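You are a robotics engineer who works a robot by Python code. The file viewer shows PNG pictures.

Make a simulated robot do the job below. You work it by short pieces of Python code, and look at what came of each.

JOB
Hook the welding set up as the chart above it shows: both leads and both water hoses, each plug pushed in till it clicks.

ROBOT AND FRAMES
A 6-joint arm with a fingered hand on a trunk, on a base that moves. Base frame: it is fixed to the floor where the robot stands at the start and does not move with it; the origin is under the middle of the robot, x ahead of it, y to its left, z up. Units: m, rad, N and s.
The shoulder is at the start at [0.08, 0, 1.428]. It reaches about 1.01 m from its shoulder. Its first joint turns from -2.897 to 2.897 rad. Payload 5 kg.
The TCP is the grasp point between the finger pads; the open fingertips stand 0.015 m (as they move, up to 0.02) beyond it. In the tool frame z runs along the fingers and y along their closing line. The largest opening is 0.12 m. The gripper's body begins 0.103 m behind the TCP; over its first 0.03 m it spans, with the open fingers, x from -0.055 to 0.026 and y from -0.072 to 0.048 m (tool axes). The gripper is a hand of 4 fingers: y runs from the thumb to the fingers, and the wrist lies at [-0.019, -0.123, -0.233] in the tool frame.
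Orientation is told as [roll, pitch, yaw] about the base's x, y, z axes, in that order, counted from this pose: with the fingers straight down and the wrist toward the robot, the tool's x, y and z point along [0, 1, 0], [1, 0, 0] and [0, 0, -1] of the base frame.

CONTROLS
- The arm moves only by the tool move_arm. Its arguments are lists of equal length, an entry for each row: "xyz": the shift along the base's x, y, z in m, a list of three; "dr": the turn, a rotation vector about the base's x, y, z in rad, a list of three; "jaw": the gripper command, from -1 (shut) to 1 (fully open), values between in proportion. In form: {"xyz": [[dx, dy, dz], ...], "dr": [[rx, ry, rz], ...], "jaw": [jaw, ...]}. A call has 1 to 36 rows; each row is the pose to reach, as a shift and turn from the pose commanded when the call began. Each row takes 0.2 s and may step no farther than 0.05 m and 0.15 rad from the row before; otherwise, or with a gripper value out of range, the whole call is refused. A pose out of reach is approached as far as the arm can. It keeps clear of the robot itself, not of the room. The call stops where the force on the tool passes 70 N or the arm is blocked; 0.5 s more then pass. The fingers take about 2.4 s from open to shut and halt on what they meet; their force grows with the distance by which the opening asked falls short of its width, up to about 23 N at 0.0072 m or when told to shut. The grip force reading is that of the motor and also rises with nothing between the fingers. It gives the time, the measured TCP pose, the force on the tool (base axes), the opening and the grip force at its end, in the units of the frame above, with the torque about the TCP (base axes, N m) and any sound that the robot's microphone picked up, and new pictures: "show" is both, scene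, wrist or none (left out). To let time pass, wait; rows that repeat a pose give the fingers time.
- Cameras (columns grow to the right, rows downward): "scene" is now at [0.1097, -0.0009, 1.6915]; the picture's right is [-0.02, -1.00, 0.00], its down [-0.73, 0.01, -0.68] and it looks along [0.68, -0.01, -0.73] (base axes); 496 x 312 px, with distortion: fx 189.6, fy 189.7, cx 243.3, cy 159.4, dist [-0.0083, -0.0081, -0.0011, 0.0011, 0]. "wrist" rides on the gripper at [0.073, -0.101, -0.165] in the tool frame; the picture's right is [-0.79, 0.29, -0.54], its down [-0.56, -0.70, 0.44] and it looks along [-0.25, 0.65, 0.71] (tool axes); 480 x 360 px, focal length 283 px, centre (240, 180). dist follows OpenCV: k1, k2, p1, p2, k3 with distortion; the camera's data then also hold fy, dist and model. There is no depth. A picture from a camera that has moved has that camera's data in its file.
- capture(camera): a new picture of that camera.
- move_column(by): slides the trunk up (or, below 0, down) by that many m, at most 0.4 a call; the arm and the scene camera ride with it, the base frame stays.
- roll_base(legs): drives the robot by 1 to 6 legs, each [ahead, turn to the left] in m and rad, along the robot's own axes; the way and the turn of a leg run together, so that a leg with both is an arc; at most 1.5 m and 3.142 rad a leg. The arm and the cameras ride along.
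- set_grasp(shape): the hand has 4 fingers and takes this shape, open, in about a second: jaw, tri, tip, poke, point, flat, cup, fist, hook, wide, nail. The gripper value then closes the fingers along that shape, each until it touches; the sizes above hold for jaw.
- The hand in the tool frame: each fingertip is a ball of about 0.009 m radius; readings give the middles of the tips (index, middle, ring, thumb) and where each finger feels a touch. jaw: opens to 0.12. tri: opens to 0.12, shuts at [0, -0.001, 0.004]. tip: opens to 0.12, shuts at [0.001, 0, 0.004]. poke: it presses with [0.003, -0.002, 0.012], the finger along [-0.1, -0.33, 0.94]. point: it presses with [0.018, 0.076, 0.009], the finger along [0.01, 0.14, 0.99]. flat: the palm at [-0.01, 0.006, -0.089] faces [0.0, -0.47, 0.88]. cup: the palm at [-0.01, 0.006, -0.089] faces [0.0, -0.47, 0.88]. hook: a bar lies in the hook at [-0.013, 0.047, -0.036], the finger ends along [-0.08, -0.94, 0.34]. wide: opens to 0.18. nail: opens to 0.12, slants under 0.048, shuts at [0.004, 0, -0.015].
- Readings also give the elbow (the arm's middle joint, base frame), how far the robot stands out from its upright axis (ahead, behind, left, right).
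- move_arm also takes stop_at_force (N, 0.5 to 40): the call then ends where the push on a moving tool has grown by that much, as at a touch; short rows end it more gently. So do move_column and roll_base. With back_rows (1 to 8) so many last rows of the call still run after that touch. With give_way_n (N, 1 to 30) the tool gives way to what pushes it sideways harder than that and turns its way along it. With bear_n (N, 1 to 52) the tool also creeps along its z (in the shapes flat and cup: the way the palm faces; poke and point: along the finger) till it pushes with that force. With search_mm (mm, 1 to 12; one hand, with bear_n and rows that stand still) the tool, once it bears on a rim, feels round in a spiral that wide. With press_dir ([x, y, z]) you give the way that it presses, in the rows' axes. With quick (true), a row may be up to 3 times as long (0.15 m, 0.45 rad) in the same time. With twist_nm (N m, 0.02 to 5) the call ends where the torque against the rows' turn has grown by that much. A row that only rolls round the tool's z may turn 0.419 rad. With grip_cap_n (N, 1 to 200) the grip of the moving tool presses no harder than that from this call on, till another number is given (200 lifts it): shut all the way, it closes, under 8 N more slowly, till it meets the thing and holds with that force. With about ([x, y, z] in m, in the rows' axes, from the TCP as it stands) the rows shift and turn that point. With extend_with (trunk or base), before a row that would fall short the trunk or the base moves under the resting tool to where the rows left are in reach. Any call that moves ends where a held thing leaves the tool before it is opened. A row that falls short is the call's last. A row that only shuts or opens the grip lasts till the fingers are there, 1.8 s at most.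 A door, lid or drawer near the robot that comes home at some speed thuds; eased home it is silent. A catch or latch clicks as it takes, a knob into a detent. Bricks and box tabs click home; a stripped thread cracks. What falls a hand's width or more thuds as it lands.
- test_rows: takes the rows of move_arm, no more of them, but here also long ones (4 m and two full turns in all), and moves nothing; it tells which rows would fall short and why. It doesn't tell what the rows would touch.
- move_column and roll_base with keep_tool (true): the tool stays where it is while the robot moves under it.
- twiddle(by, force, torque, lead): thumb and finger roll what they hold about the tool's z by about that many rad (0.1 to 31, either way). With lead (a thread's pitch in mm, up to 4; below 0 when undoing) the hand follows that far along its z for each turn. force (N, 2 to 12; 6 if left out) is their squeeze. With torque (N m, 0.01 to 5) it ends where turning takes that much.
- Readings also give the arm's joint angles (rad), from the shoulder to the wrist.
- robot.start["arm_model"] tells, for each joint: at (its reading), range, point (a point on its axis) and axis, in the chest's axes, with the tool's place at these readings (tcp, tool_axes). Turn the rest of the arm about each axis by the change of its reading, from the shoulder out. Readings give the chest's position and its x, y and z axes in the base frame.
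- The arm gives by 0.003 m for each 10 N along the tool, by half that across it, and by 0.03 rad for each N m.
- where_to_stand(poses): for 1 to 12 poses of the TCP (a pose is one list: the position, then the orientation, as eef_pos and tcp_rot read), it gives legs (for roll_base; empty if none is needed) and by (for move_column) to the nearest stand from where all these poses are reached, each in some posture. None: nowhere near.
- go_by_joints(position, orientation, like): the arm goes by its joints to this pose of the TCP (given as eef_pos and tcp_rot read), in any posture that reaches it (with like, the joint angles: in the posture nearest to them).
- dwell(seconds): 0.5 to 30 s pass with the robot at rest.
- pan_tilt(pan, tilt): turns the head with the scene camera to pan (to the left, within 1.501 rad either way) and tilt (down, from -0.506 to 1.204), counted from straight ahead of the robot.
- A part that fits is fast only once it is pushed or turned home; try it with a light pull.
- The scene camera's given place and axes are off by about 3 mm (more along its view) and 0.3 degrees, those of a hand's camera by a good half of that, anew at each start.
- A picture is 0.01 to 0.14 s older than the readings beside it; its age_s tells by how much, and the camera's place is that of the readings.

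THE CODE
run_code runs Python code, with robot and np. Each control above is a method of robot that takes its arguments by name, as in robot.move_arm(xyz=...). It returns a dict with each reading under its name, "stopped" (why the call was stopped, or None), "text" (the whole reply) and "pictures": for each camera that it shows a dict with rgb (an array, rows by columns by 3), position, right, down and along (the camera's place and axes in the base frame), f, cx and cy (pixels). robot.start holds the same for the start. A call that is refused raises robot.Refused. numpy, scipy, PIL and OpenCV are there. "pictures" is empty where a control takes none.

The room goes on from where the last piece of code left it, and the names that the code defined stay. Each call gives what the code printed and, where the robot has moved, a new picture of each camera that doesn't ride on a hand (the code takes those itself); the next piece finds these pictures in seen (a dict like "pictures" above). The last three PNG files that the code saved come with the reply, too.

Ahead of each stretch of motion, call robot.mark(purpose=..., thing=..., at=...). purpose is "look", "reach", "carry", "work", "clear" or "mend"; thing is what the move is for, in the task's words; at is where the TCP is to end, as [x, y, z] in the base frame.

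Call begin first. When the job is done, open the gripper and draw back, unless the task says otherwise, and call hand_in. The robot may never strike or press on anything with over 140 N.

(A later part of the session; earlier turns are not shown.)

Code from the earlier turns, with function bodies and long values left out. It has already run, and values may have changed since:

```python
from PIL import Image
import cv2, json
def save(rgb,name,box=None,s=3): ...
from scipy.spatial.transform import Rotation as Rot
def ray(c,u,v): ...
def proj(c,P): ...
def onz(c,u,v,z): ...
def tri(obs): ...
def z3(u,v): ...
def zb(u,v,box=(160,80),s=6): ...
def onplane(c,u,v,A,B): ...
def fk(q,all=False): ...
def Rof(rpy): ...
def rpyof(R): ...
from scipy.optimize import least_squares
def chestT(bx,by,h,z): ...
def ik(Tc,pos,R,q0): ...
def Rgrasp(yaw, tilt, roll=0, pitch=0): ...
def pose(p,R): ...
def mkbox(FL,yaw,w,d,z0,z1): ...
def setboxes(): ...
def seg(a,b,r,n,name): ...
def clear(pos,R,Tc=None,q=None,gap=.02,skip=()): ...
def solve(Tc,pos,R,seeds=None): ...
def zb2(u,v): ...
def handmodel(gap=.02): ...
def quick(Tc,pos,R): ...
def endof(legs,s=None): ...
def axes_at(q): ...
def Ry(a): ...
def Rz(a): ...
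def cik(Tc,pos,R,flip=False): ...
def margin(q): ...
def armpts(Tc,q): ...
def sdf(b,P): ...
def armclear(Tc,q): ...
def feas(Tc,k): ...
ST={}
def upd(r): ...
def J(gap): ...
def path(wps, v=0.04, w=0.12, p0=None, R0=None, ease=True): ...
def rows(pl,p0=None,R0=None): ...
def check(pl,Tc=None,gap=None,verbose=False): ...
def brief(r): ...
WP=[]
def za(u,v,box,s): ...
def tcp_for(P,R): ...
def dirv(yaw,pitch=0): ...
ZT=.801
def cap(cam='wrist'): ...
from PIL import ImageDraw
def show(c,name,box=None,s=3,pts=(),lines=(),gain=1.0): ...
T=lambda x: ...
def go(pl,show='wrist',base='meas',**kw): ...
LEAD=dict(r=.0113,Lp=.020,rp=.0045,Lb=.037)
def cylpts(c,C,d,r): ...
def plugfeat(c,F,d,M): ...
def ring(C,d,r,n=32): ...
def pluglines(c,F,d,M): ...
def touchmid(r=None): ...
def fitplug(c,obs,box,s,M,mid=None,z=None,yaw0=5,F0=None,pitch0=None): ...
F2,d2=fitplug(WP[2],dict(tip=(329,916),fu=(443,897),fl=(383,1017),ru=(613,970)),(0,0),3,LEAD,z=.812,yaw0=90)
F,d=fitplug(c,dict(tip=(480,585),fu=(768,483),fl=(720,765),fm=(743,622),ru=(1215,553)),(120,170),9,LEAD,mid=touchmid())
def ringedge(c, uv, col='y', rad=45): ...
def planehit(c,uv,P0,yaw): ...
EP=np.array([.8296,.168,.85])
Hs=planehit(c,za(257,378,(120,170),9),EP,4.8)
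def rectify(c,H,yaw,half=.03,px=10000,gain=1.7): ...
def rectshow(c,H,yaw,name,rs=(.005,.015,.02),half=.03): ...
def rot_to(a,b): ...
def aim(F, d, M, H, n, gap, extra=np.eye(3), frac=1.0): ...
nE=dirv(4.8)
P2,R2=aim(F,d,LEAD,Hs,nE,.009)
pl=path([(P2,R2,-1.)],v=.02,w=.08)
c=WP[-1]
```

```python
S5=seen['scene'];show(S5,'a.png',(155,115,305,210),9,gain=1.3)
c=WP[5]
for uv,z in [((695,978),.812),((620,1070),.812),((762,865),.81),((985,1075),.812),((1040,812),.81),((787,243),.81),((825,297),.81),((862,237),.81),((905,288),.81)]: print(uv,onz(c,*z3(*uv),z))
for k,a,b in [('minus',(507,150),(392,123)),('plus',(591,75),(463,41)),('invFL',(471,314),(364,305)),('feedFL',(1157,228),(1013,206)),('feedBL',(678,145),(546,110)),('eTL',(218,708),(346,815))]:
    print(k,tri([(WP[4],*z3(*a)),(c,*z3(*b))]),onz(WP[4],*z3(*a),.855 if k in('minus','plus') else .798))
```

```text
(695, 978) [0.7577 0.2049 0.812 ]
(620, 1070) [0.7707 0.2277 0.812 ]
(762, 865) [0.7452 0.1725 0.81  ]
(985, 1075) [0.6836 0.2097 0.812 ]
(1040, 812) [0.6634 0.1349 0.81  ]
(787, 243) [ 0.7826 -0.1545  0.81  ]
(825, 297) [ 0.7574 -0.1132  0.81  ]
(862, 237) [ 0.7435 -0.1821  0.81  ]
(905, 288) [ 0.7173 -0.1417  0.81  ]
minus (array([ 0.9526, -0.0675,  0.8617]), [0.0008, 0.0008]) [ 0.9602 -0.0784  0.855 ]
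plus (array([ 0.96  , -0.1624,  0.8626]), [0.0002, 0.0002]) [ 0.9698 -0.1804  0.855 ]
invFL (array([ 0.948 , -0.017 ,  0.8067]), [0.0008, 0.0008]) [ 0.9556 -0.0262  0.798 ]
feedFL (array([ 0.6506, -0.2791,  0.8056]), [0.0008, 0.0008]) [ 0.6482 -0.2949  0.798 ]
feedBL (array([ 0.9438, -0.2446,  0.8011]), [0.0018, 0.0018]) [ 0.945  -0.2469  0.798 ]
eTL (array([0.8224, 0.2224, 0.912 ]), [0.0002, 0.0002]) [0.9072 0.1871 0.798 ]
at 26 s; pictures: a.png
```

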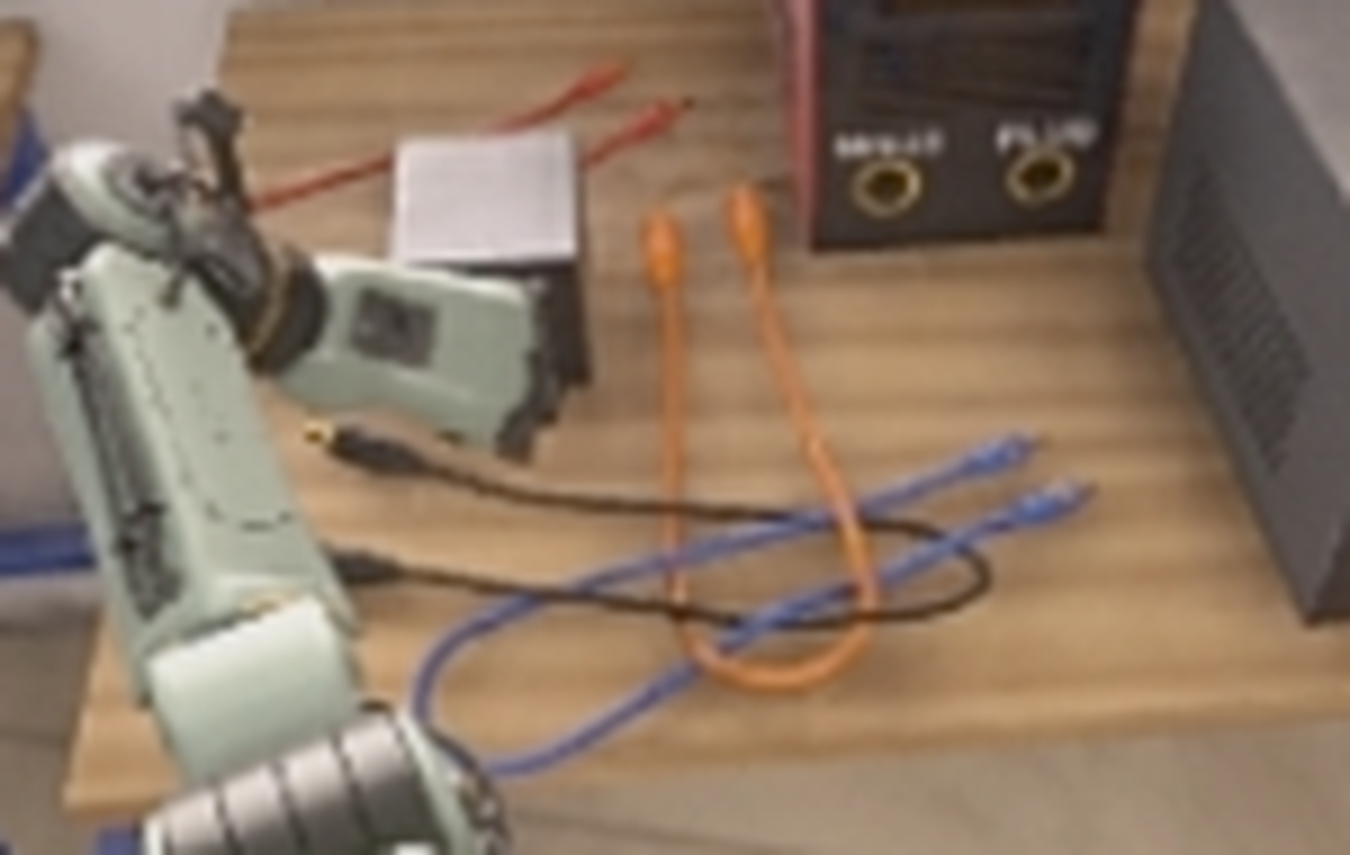

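```python
robot.mark(purpose='mend',thing='plug of the black lead, which slipped out',at=[.775,.24,.82])
r=upd(robot.set_grasp(shape='tri'));ST['jaw']=1.0;print(r['text'])
S6=cap('scene');show(S6,'a.png',(155,115,305,210),9,gain=1.3)
c=cap();save(c['rgb'],'w.png',None,3)
```

```text
time: 27.3
eef_pos: [0.7705, 0.1604, 0.8582]
tcp_rot: [0.413, -0.013, -1.677]
force: [-0.2, -0.1, 0.3]
torque: [0.03, -0.02, 0.03]
finger_gap: 0.1136
grasp_force: 0.1
shape: tri
fingertips: [[0.0093, 0.0629, 0.0063], [-0.0114, 0.0659, 0.0047], [-0.0335, -0.0097, -0.0665], [0.001, -0.0667, 0.0032]]
joint angles: [-0.464, 0.81, 0.0, 0.897, -0.77, -1.73, 2.162]
elbow: [0.3649, 0.1451, 1.0526]
trunk travel left (down, up): [-0.586, 0.254]
robot x, y, heading: [0.0018, -0.0021, -0.004]
stands out: [0.796, 0.296, 0.362, 0.338]
chest position: [0.0001, -0.0, 1.3066]
chest axes: [[1.0, 0.0, 0.0], [0.0, 1.0, -0.0001], [0.0, 0.0001, 1.0]]
head pan, tilt: [-0.017, 0.822]
WP 6
at 28 s; pictures: scene, a.png, w.png
```

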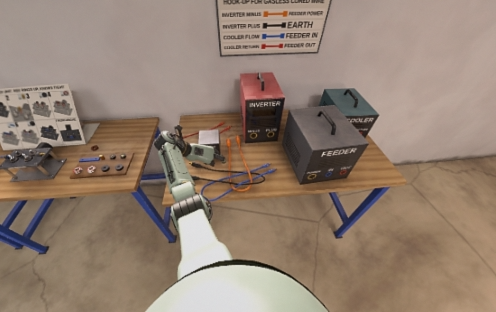

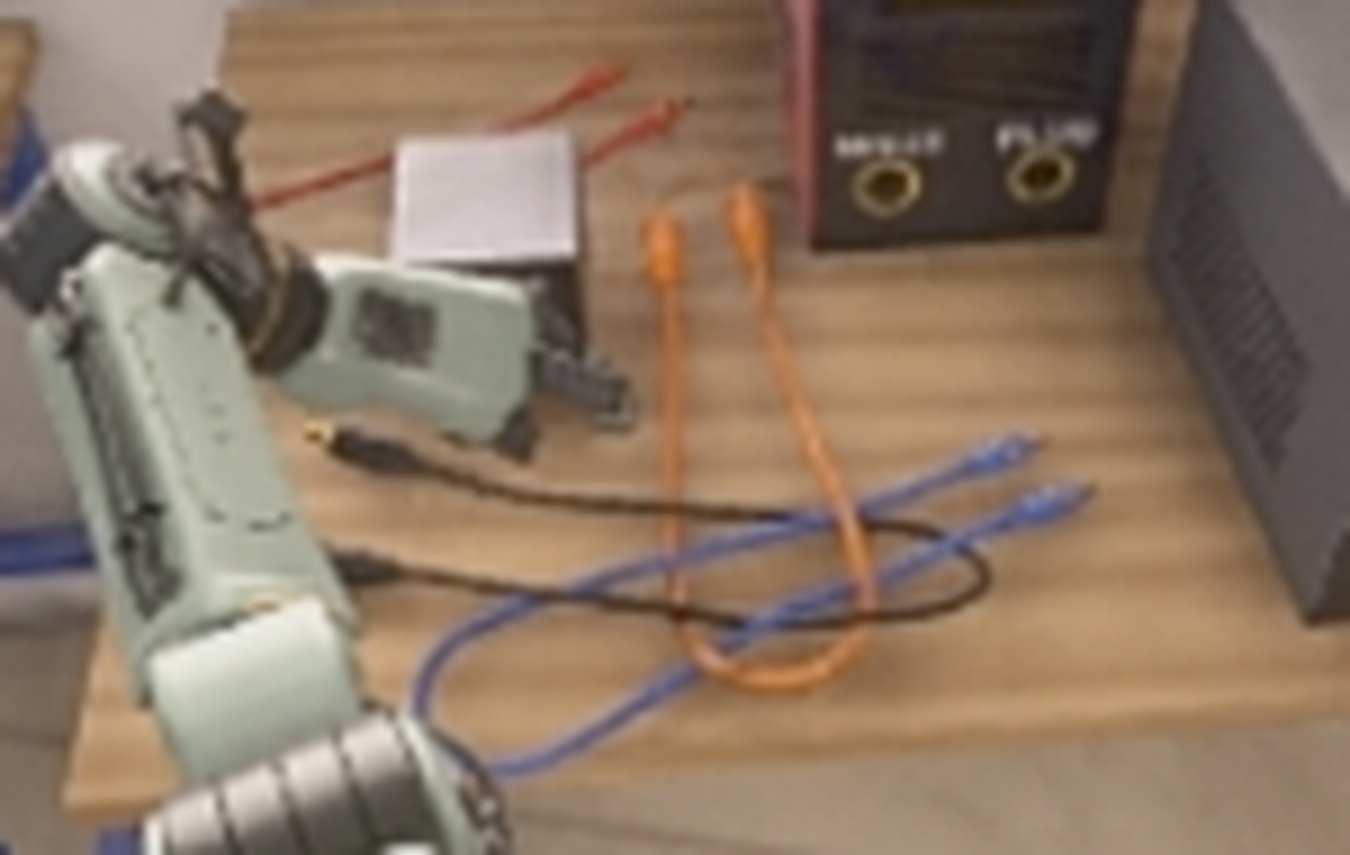

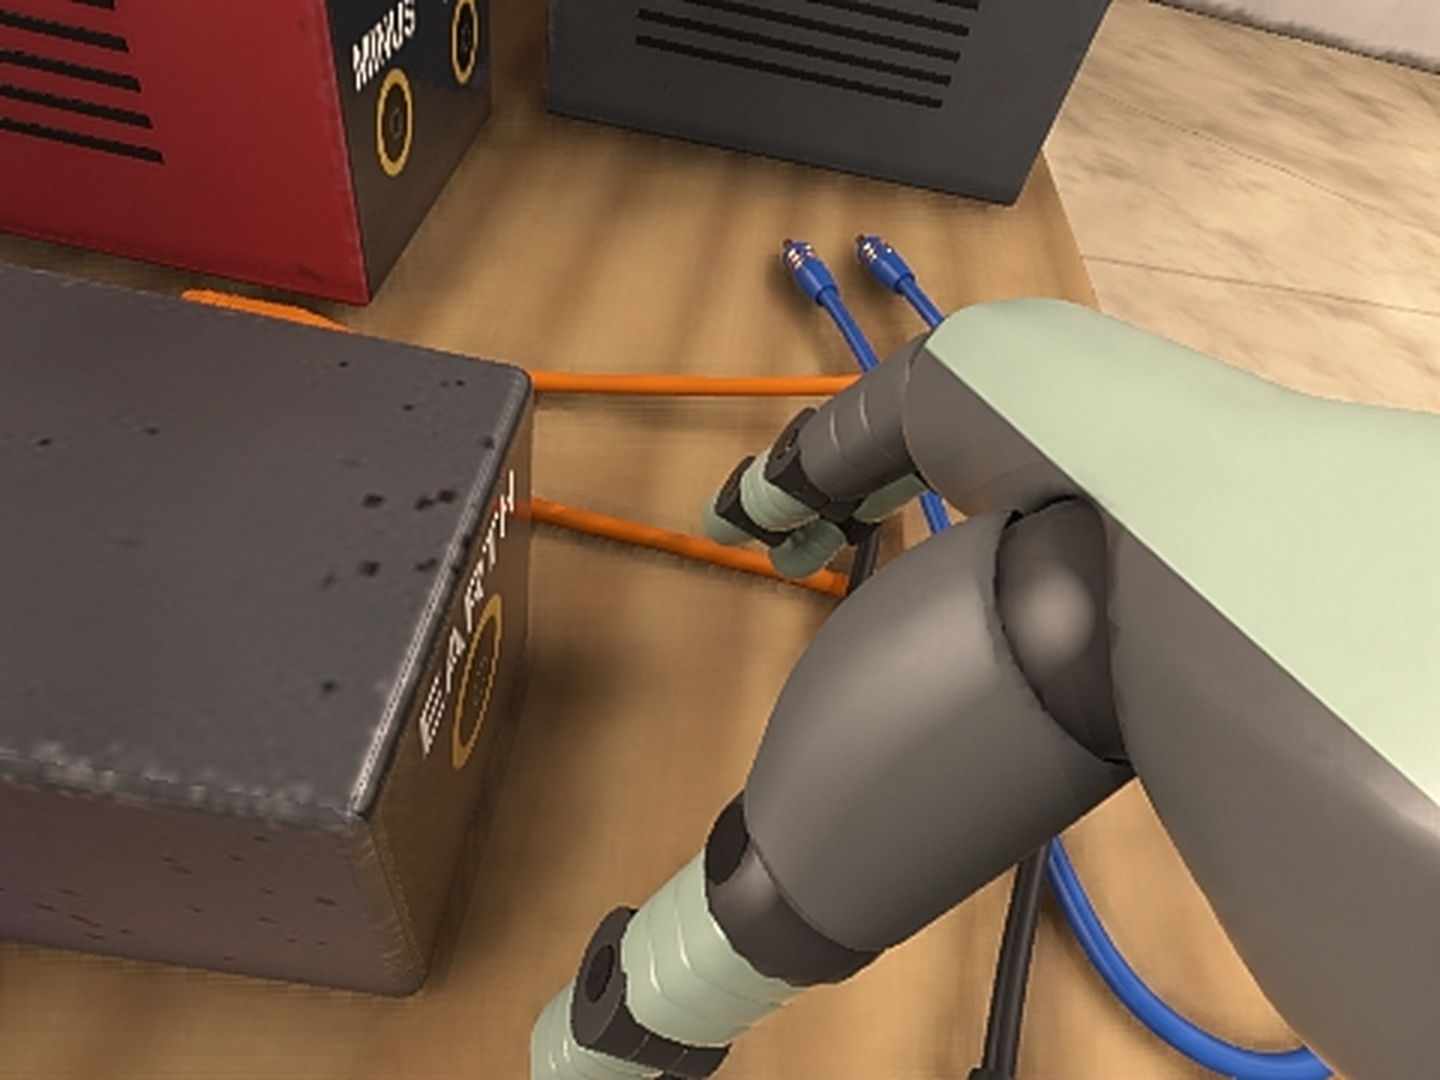

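```python
def handmodel(gap=.02):
    H=[]
    H+=seg([.009,gap/2+.008,.005],[.012,.037,-.08],.01,8,'index')
    H+=seg([-.012,gap/2+.008,.005],[-.011,.039,-.08],.01,8,'middle')
    H+=seg([-.035,.035,-.085],[-.035,.036,-.042],.01,4,'curl')+seg([-.035,.036,-.042],[-.033,-.008,-.062],.01,4,'curl')
    H+=seg([0,-gap/2-.01,.003],[.005,-gap/2-.03,-.045],.0115,5,'thumb')+seg([.005,-gap/2-.03,-.045],[.01,-.04,-.1],.018,4,'thumb')
    for x in (.012,-.015,-.043): H+=seg([x,.032,-.088],[x,-.045,-.13],.017,5,'palm')
    H+=seg([-.0195,-.06,-.15],[-.0195,-.1,-.2],.04,3,'flange')+[(np.array([-.0195,-.123,-.233]),.06,'wrist'),(np.array([.076,-.108,-.173]),.026,'cam')]+seg([.02,-.1,-.19],[.06,-.108,-.178],.012,3,'cam')
    return np.array([h[0] for h in H]),np.array([h[1] for h in H]),[h[2] for h in H]
ZT=.8
BX=dict(inv=((.954,-.025),4.8,.2,.3,.29),feed=((.647,-.293),8,.248,.3,.238),cool=((.95,-.548),3.5,.203,.3,.19),earth=((.8245,.2225),4.8,.11,.12,.109))
BOX=setboxes()
print([onz(S6,*za(*uv,(155,115),9),.812)-[.013,0,0] for uv in [(308,430),(332,438),(425,468),(663,210),(663,290),(742,185),(757,265)]])
PIN=np.array([0,-.001,.004])
for yaw in (61,68,75):
  for tilt in (8,15):
    for roll in (0,-6,-12):
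        Rg=Rgrasp(yaw,tilt,roll);print(yaw,tilt,roll,clear(tcp_for([.776,.238,.813],Rg),Rg,gap=.04))
```

```text
[array([0.7843, 0.2803, 0.812 ]), array([0.7776, 0.2648, 0.812 ]), array([0.753 , 0.2062, 0.812 ]), array([0.9813, 0.0748, 0.812 ]), array([0.9024, 0.0719, 0.812 ]), array([1.0066, 0.0213, 0.812 ]), array([0.9252, 0.0111, 0.812 ])]
61 8 0 [(0.003, 'palm', 'earth'), (0.044, 'curl', 'table')]
61 8 -6 [(0.011, 'index', 'earth'), (0.047, 'curl', 'table')]
61 8 -12 [(0.012, 'index', 'earth'), (0.05, 'curl', 'table')]
61 15 0 [(0.009, 'index', 'earth'), (0.038, 'curl', 'table')]
61 15 -6 [(0.011, 'index', 'earth'), (0.042, 'curl', 'table')]
61 15 -12 [(0.012, 'index', 'earth'), (0.045, 'curl', 'table')]
68 8 0 [(0.001, 'palm', 'earth'), (0.044, 'curl', 'table')]
68 8 -6 [(0.011, 'palm', 'earth'), (0.047, 'curl', 'table')]
68 8 -12 [(0.013, 'index', 'earth'), (0.05, 'curl', 'table')]
68 15 0 [(0.006, 'palm', 'earth'), (0.038, 'curl', 'table')]
68 15 -6 [(0.012, 'index', 'earth'), (0.042, 'curl', 'table')]
68 15 -12 [(0.013, 'index', 'earth'), (0.045, 'curl', 'table')]
75 8 0 [(0.001, 'palm', 'earth'), (0.044, 'curl', 'table')]
75 8 -6 [(0.011, 'palm', 'earth'), (0.047, 'curl', 'table')]
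75 8 -12 [(0.014, 'middle', 'earth'), (0.05, 'curl', 'table')]
75 15 0 [(0.003, 'palm', 'earth'), (0.038, 'curl', 'table')]
75 15 -6 [(0.012, 'index', 'earth'), (0.042, 'curl', 'table')]
75 15 -12 [(0.013, 'middle', 'earth'), (0.045, 'curl', 'table')]
at 28 s; pictures: none, as the robot has not moved
```

```python
Rg=Rgrasp(62,12,-5);Pg=tcp_for([.775,.238,.813],Rg)
pl=path([([.745,.19,.872],Rgrasp(25,18,0),J(.075)),(Pg+[-.003,0,.035],Rg,J(.042))],v=.025,w=.11)
check(pl)
r=go(pl);c=WP[-1]
show(c,'a.png',(130,190,290,330),7,gain=1.6)
```

```text
rows 13 joint margin 0.27 at 0 clear (0.014, 'index', 'earth') at 12 max dq 0.12 end q [-0.43  0.58  0.    1.33 -0.46 -1.3   0.96]
{'stopped': None, 'time': 30.8, 'eef_pos': [0.7718, 0.2351, 0.8527], 'force': [-8.0, -2.8, 1.5], 'torque': [0.16, -0.45, -0.3], 'finger_gap': 0.0414, 'grasp_force': 0.0, 'touch': [[0.0197, 0.0538, -0.0387], None, None, None], "joints allow a turn about the tool's z of": [1.047, -2.269]}
tips [0.0101, 0.0256, 0.0044] [0.0012, -0.0312, 0.003] q [-0.428, 0.571, 0.0, 1.346, -0.466, -1.304, 0.972]
err [-0.0004 -0.0019  0.0007] [ 0.3018 -0.4702 -0.4894]
WP 7
at 31 s; pictures: scene, w.png, a.png
```

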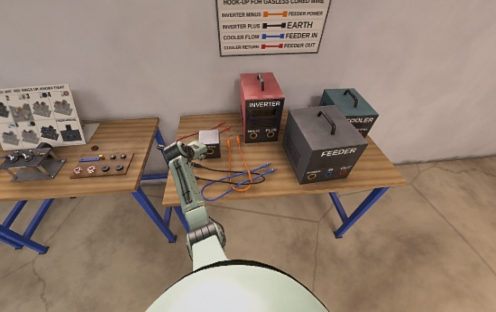

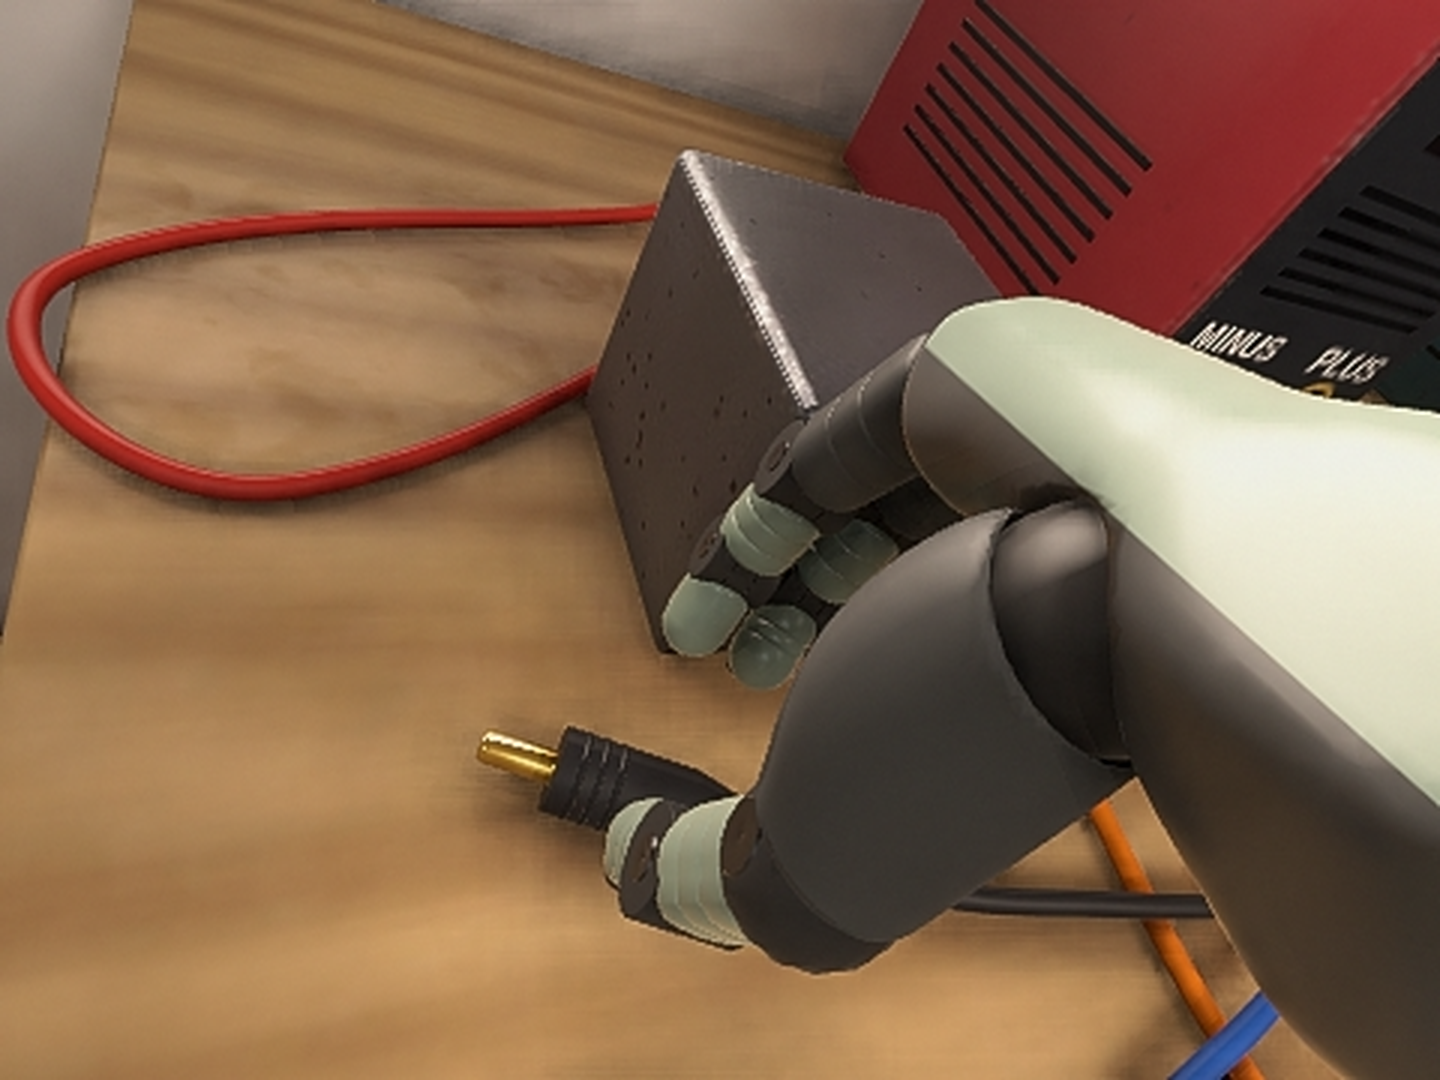

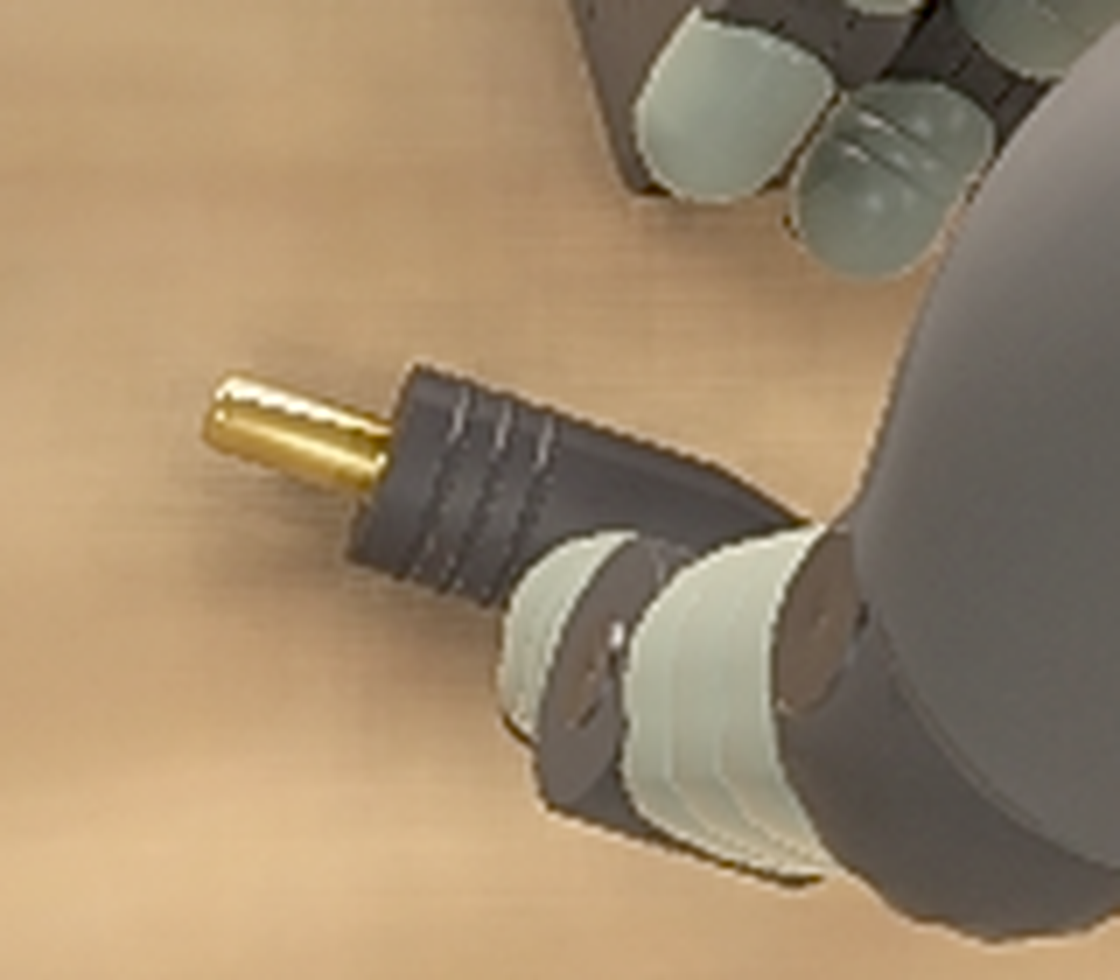

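```python
print('touch',ST['p']+ST['R']@np.array(r['touch'][0]))
def handmodel(gap=.02):
    H=[];yp=gap*.3+.033
    H+=seg([.010,gap/2+.005,.005],[.012,yp,-.039],.011,5,'index')+seg([.012,yp,-.039],[.012,.039,-.08],.011,4,'knuck')
    H+=seg([-.012,gap/2+.005,.005],[-.011,yp+.002,-.037],.011,5,'middle')+seg([-.011,yp+.002,-.037],[-.011,.041,-.08],.011,4,'knuck')
    H+=seg([-.035,.037,-.085],[-.035,.036,-.042],.011,4,'curl')+seg([-.035,.036,-.042],[-.033,-.008,-.062],.011,4,'curl')
    H+=seg([0,-gap/2-.01,.003],[.005,-gap/2-.03,-.045],.012,5,'thumb')+seg([.005,-gap/2-.03,-.045],[.01,-.042,-.1],.019,4,'thumb')
    for x in (.012,-.015,-.043): H+=seg([x,.033,-.088],[x,-.045,-.13],.017,5,'palm')
    H+=seg([-.0195,-.06,-.15],[-.0195,-.1,-.2],.04,3,'flange')+[(np.array([-.0195,-.123,-.233]),.06,'wrist'),(np.array([.076,-.108,-.173]),.026,'cam')]+seg([.02,-.1,-.19],[.06,-.108,-.178],.012,3,'cam')
    return np.array([h[0] for h in H]),np.array([h[1] for h in H]),[h[2] for h in H]
print(clear(ST['p'],ST['R'],gap=.041))
F,d=fitplug(c,dict(tip=(208,405),fu=(418,365),fl=(347,552),fm=(383,460),ru=(720,466)),(130,190),7,LEAD,z=.8115,yaw0=60)
print('eBL',tri([(WP[0],*z3(749,276)),(WP[2],*z3(838,33)),(c,*z3(686,150))]),'eFL',tri([(WP[4],*z3(371,927)),(WP[2],*z3(720,553)),(c,*z3(665,654))]))
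Gp=F-d*.024;print(Gp)
for yaw in (62,68):
  for tilt in (12,):
    for roll in (-5,-9,-13):
        Rg=Rgrasp(yaw,tilt,roll);print(yaw,tilt,roll,[clear(tcp_for(Gp+[-.002,.001,dz],Rg),Rg,gap=.036)[0] for dz in (0,.015,.03)])
```

```text
touch [0.8207 0.2209 0.8995]
[(0.004, 'index', 'earth'), (0.078, 'curl', 'table')]
F [0.7798 0.2626 0.8115] yaw 68.0 pitch -1.2 sd [0.0003 0.0002 0.0005 0.6573 0.8302] res [ 0.5 -1.1 -0.2 -1.  -0.8  2.   1.4  0.3 -1.  -0.3  0.  -1.2]
eBL (array([0.9376, 0.2319, 0.9085]), [0.0014, 0.0013, 0.0004]) eFL (array([0.8235, 0.2206, 0.7995]), [0.002, 0.0008, 0.0017])
[0.7708 0.2403 0.812 ]
62 12 -5 [(0.008, 'index', 'earth'), (0.008, 'index', 'earth'), (0.008, 'index', 'earth')]
62 12 -9 [(0.011, 'index', 'earth'), (0.011, 'index', 'earth'), (0.011, 'index', 'earth')]
62 12 -13 [(0.014, 'index', 'earth'), (0.014, 'index', 'earth'), (0.014, 'index', 'earth')]
68 12 -5 [(0.007, 'index', 'earth'), (0.007, 'index', 'earth'), (0.007, 'index', 'earth')]
68 12 -9 [(0.01, 'index', 'earth'), (0.01, 'index', 'earth'), (0.01, 'index', 'earth')]
68 12 -13 [(0.014, 'index', 'earth'), (0.014, 'index', 'earth'), (0.014, 'index', 'earth')]
at 31 s; pictures: none, as the robot has not moved
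```

```python
BX['earth']=((.822,.2225),4.8,.11,.12,.109);BOX=setboxes()
Rg=Rgrasp(67,12,-8);Pg=tcp_for(Gp,Rg)+[-.001,0,0];Pg[2]=.8185
pl=[(Pg+[-.003,.001,.026],Rg,J(.038)),(Pg+[-.001,0,.012],Rg,J(.038)),(Pg+[0,0,.004],Rg,J(.038)),(Pg,Rg,J(.038))]
check(pl)
r=go(pl,base='cmd');c=WP[-1]
show(c,'a.png',(130,170,290,310),7,gain=1.6)
```

```text
rows 4 joint margin 0.78 at 0 clear (0.005, 'index', 'earth') at 2 max dq 0.04 end q [-0.43  0.52  0.    1.31 -0.46 -1.16  0.92]
{'stopped': None, 'time': 32.1, 'eef_pos': [0.7687, 0.2383, 0.8206], 'force': [-4.0, 0.6, 2.4], 'torque': [-0.01, -0.12, -0.15], 'finger_gap': 0.037, 'grasp_force': 0.1, 'touch': [None, [-0.0066, 0.0675, -0.0376], None, [-0.007, -0.0308, 0.0149]], "joints allow a turn about the tool's z of": [1.222, -2.094]}
tips [0.0109, 0.0282, 0.0049] [0.0012, -0.0293, 0.0046] q [-0.426, 0.515, 0.0, 1.321, -0.457, -1.157, 0.925]
err [-0.0012 -0.0011  0.0021] [ 0.3341 -0.1656 -0.0951]
WP 8
at 32 s; pictures: scene, w.png, a.png
```

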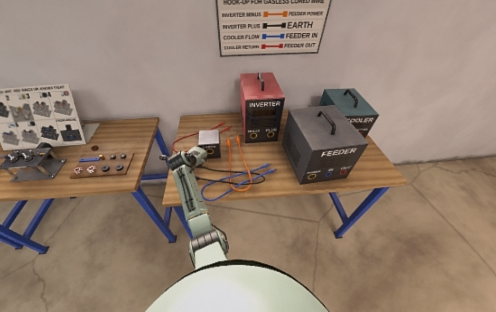

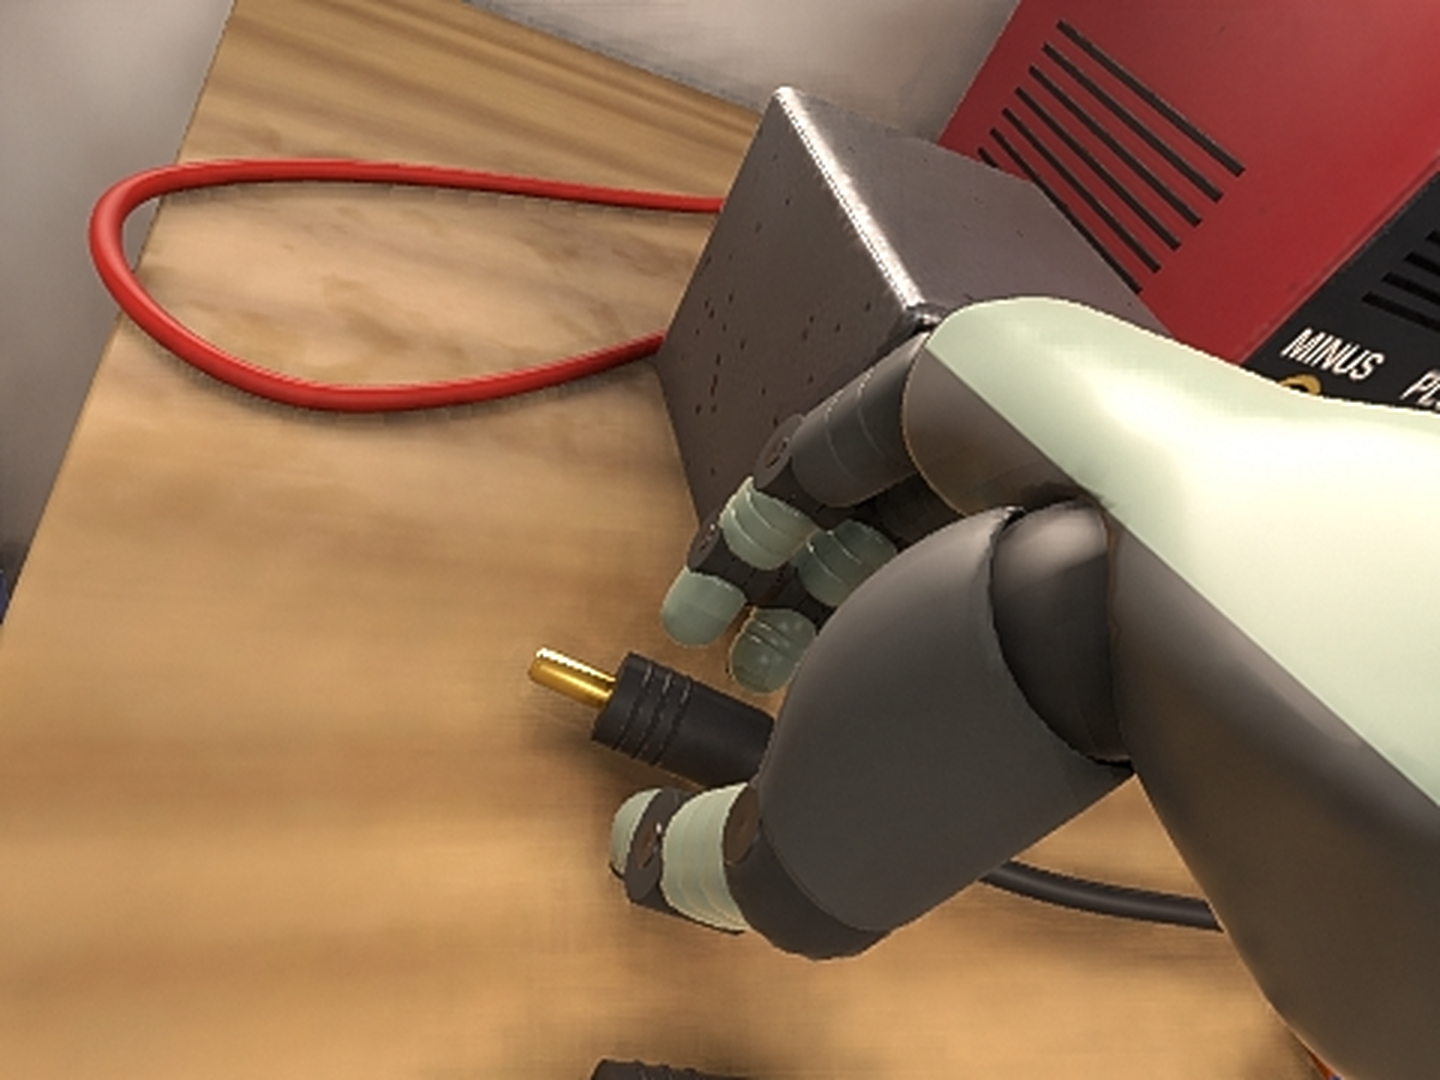

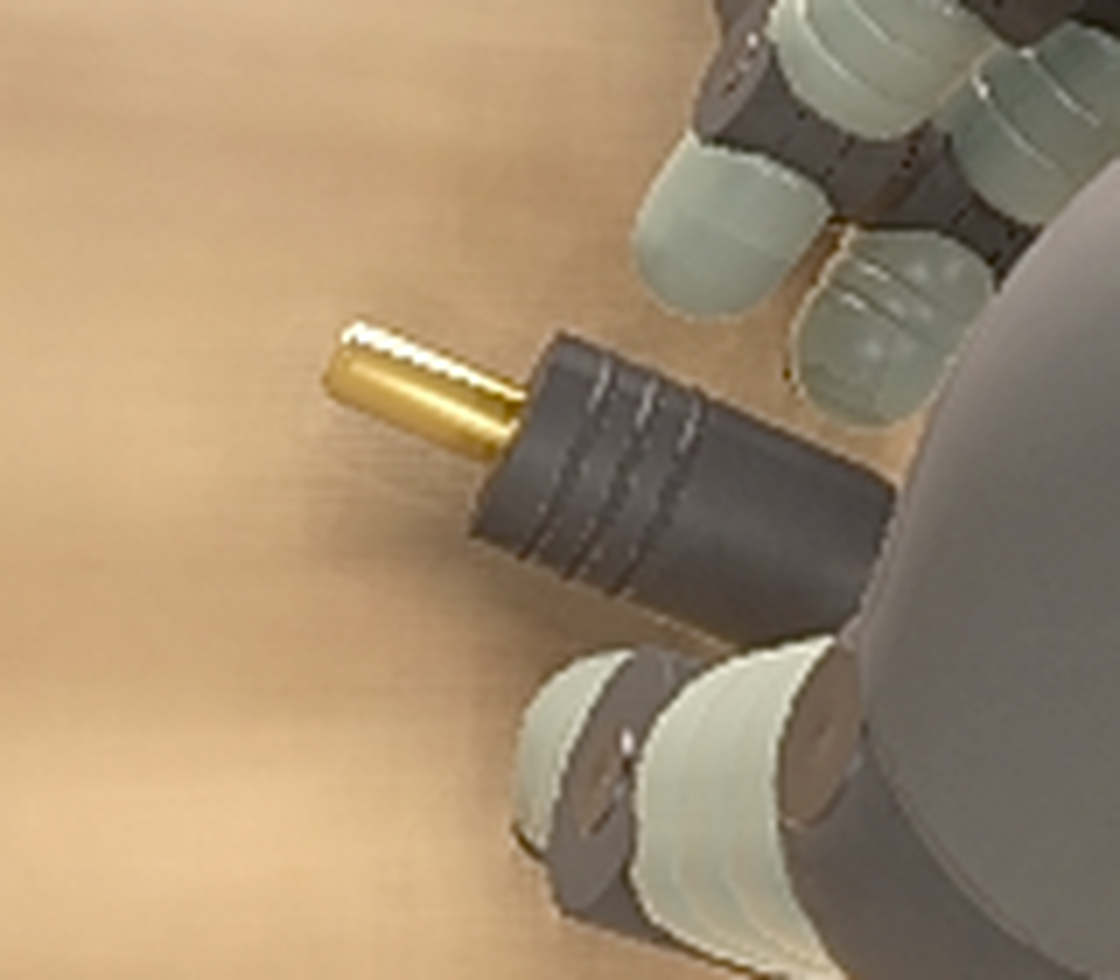

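```python
def handmodel(gap=.02):
    H=[];yp=gap*.3+.037
    H+=seg([.010,gap/2+.006,.005],[.012,yp,-.039],.011,5,'index')+seg([.012,yp,-.039],[.012,.039,-.08],.011,4,'knuck')
    H+=seg([-.012,gap/2+.007,.005],[-.011,yp+.009,-.037],.011,5,'middle')+seg([-.011,yp+.009,-.037],[-.011,.041,-.08],.011,4,'knuck')
    H+=seg([-.035,.037,-.085],[-.035,.038,-.042],.012,4,'curl')+seg([-.035,.038,-.042],[-.033,-.008,-.062],.012,4,'curl')
    H+=seg([0,-gap/2-.01,.003],[.005,-gap/2-.03,-.045],.012,5,'thumb')+seg([.005,-gap/2-.03,-.045],[.01,-.042,-.1],.019,4,'thumb')
    for x in (.012,-.015,-.043): H+=seg([x,.033,-.088],[x,-.045,-.13],.017,5,'palm')
    H+=seg([-.0195,-.06,-.15],[-.0195,-.1,-.2],.04,3,'flange')+[(np.array([-.0195,-.123,-.233]),.06,'wrist'),(np.array([.076,-.108,-.173]),.026,'cam')]+seg([.02,-.1,-.19],[.06,-.108,-.178],.012,3,'cam')
    return np.array([h[0] for h in H]),np.array([h[1] for h in H]),[h[2] for h in H]
print(ST['p']+ST['R']@np.array(r['touch'][1]),ST['p']+ST['R']@np.array(r['touch'][3]))
Pg=Pg+[-.001,0,.001]
r=go([(Pg,Rg,-1.)]*2,base='cmd');c=WP[-1]
print(r['fingertips'])
show(c,'a.png',(130,170,290,310),7,gain=1.6)
```

```text
[0.8199 0.2006 0.865 ] [0.7413 0.2461 0.8004]
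{'stopped': None, 'time': 33.0, 'eef_pos': [0.7689, 0.2382, 0.8203], 'force': [-0.6, -0.3, 0.7], 'torque': [-0.02, 0.03, 0.04], 'finger_gap': 0.0216, 'grasp_force': 0.1, 'touch': [None, [-0.0121, 0.0118, 0.0054], None, [-0.0001, -0.0115, 0.0057]], "joints allow a turn about the tool's z of": [1.222, -2.094]}
tips [0.0108, 0.0187, 0.0048] [-0.0001, -0.0204, 0.0042] q [-0.424, 0.515, 0.0, 1.323, -0.454, -1.161, 0.92]
err [ 0.     -0.0012  0.0008] [ 0.4762  0.0232 -0.0307]
WP 9
[[0.0108, 0.0187, 0.0048], [-0.0115, 0.0192, 0.005], [-0.0336, -0.0075, -0.0643], [-0.0001, -0.0204, 0.0042]]
at 33 s; pictures: scene, w.png, a.png
```

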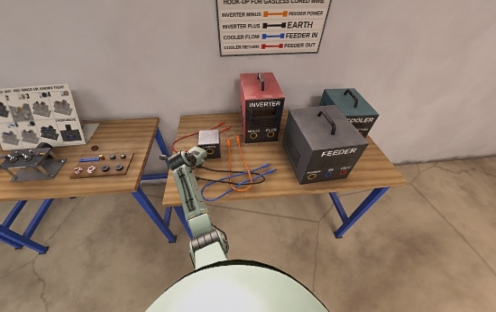

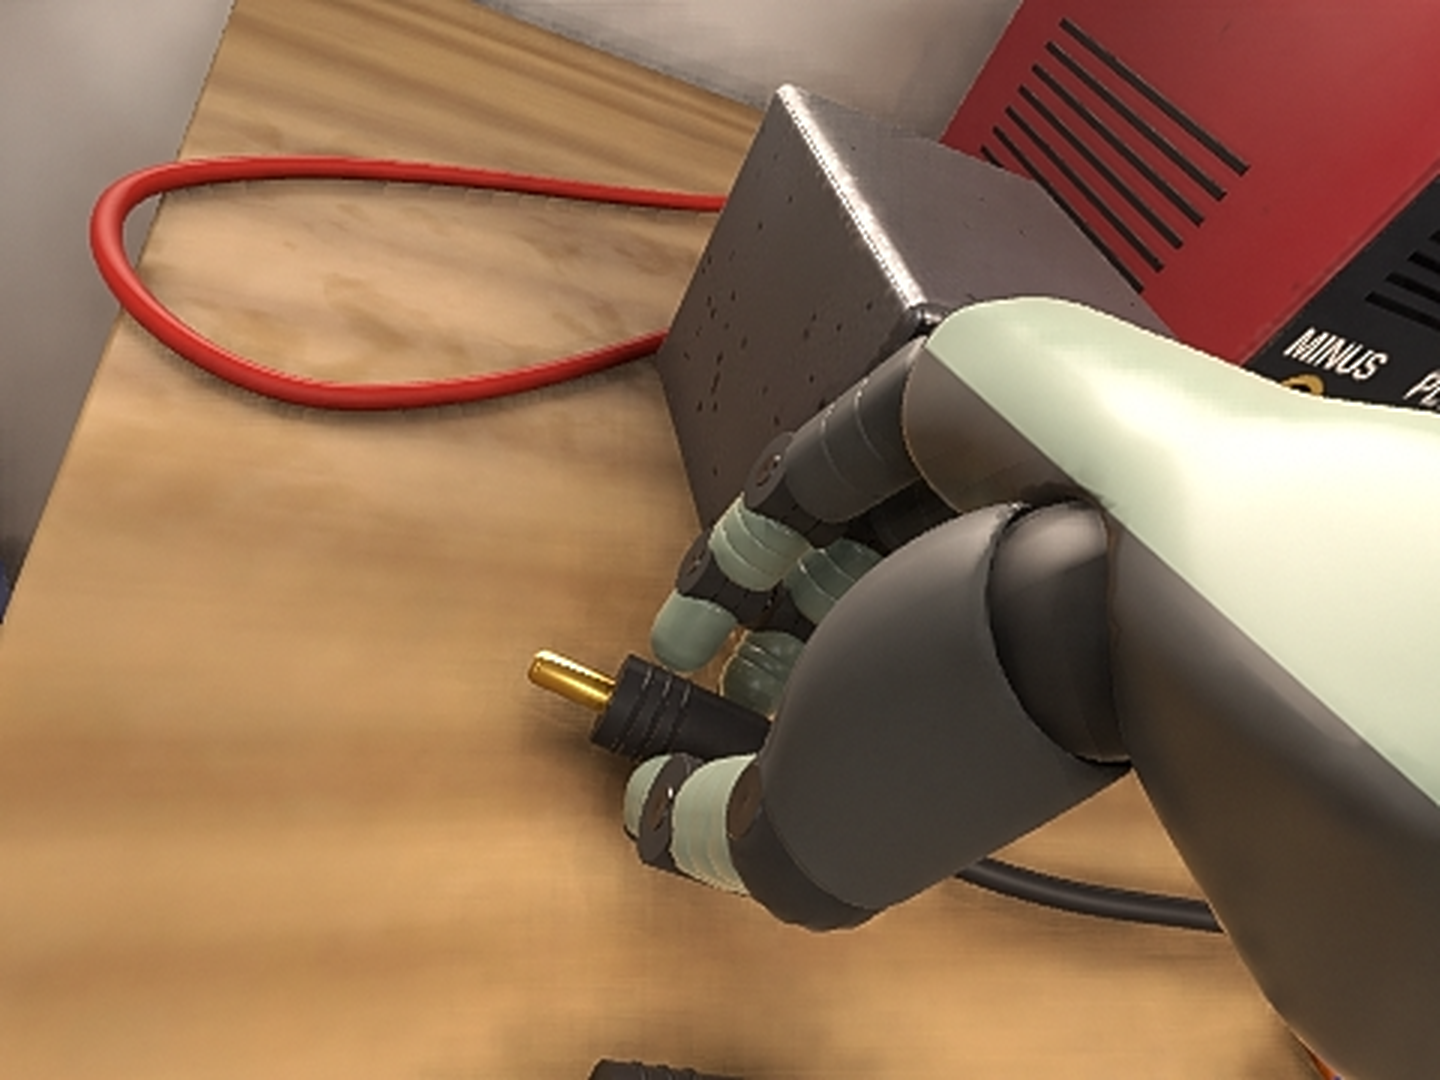

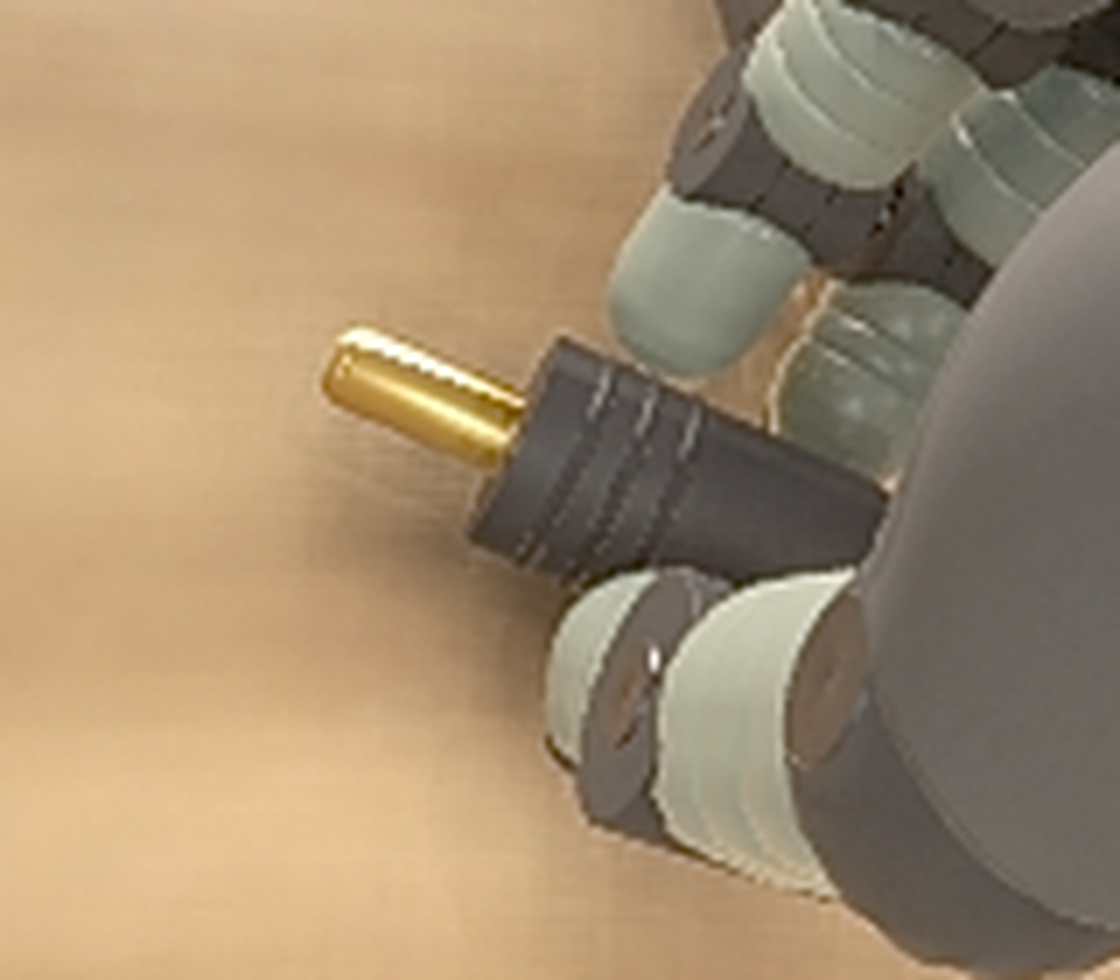

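```python
r=go([(Pg,Rg,-1.)],base='cmd');c=WP[-1]
print(r['fingertips'])
show(c,'a.png',(130,170,290,310),7,gain=1.6)
```

```text
{'stopped': None, 'time': 33.7, 'eef_pos': [0.7686, 0.2383, 0.8204], 'force': [0.1, -0.8, -0.2], 'mean force': [0.03, -0.25, 0.4], 'torque': [0.02, -0.02, 0.06], 'finger_gap': 0.0183, 'grasp_force': 22.9, 'touch': [[0.0098, 0.0116, 0.0071], [-0.0119, 0.0126, 0.0054], None, [0.0, -0.0104, 0.0052]], "joints allow a turn about the tool's z of": [1.222, -2.094]}
tips [0.0107, 0.0178, 0.004] [0.0003, -0.0169, 0.003] q [-0.424, 0.515, 0.0, 1.325, -0.454, -1.161, 0.92]
err [-0.0003 -0.0011  0.0009] [ 0.4313 -0.0818  0.0843]
WP 10
[[0.0107, 0.0178, 0.004], [-0.0119, 0.0176, 0.005], [-0.0331, -0.0078, -0.0696], [0.0003, -0.0169, 0.003]]
at 34 s; pictures: scene, w.png, a.png
```

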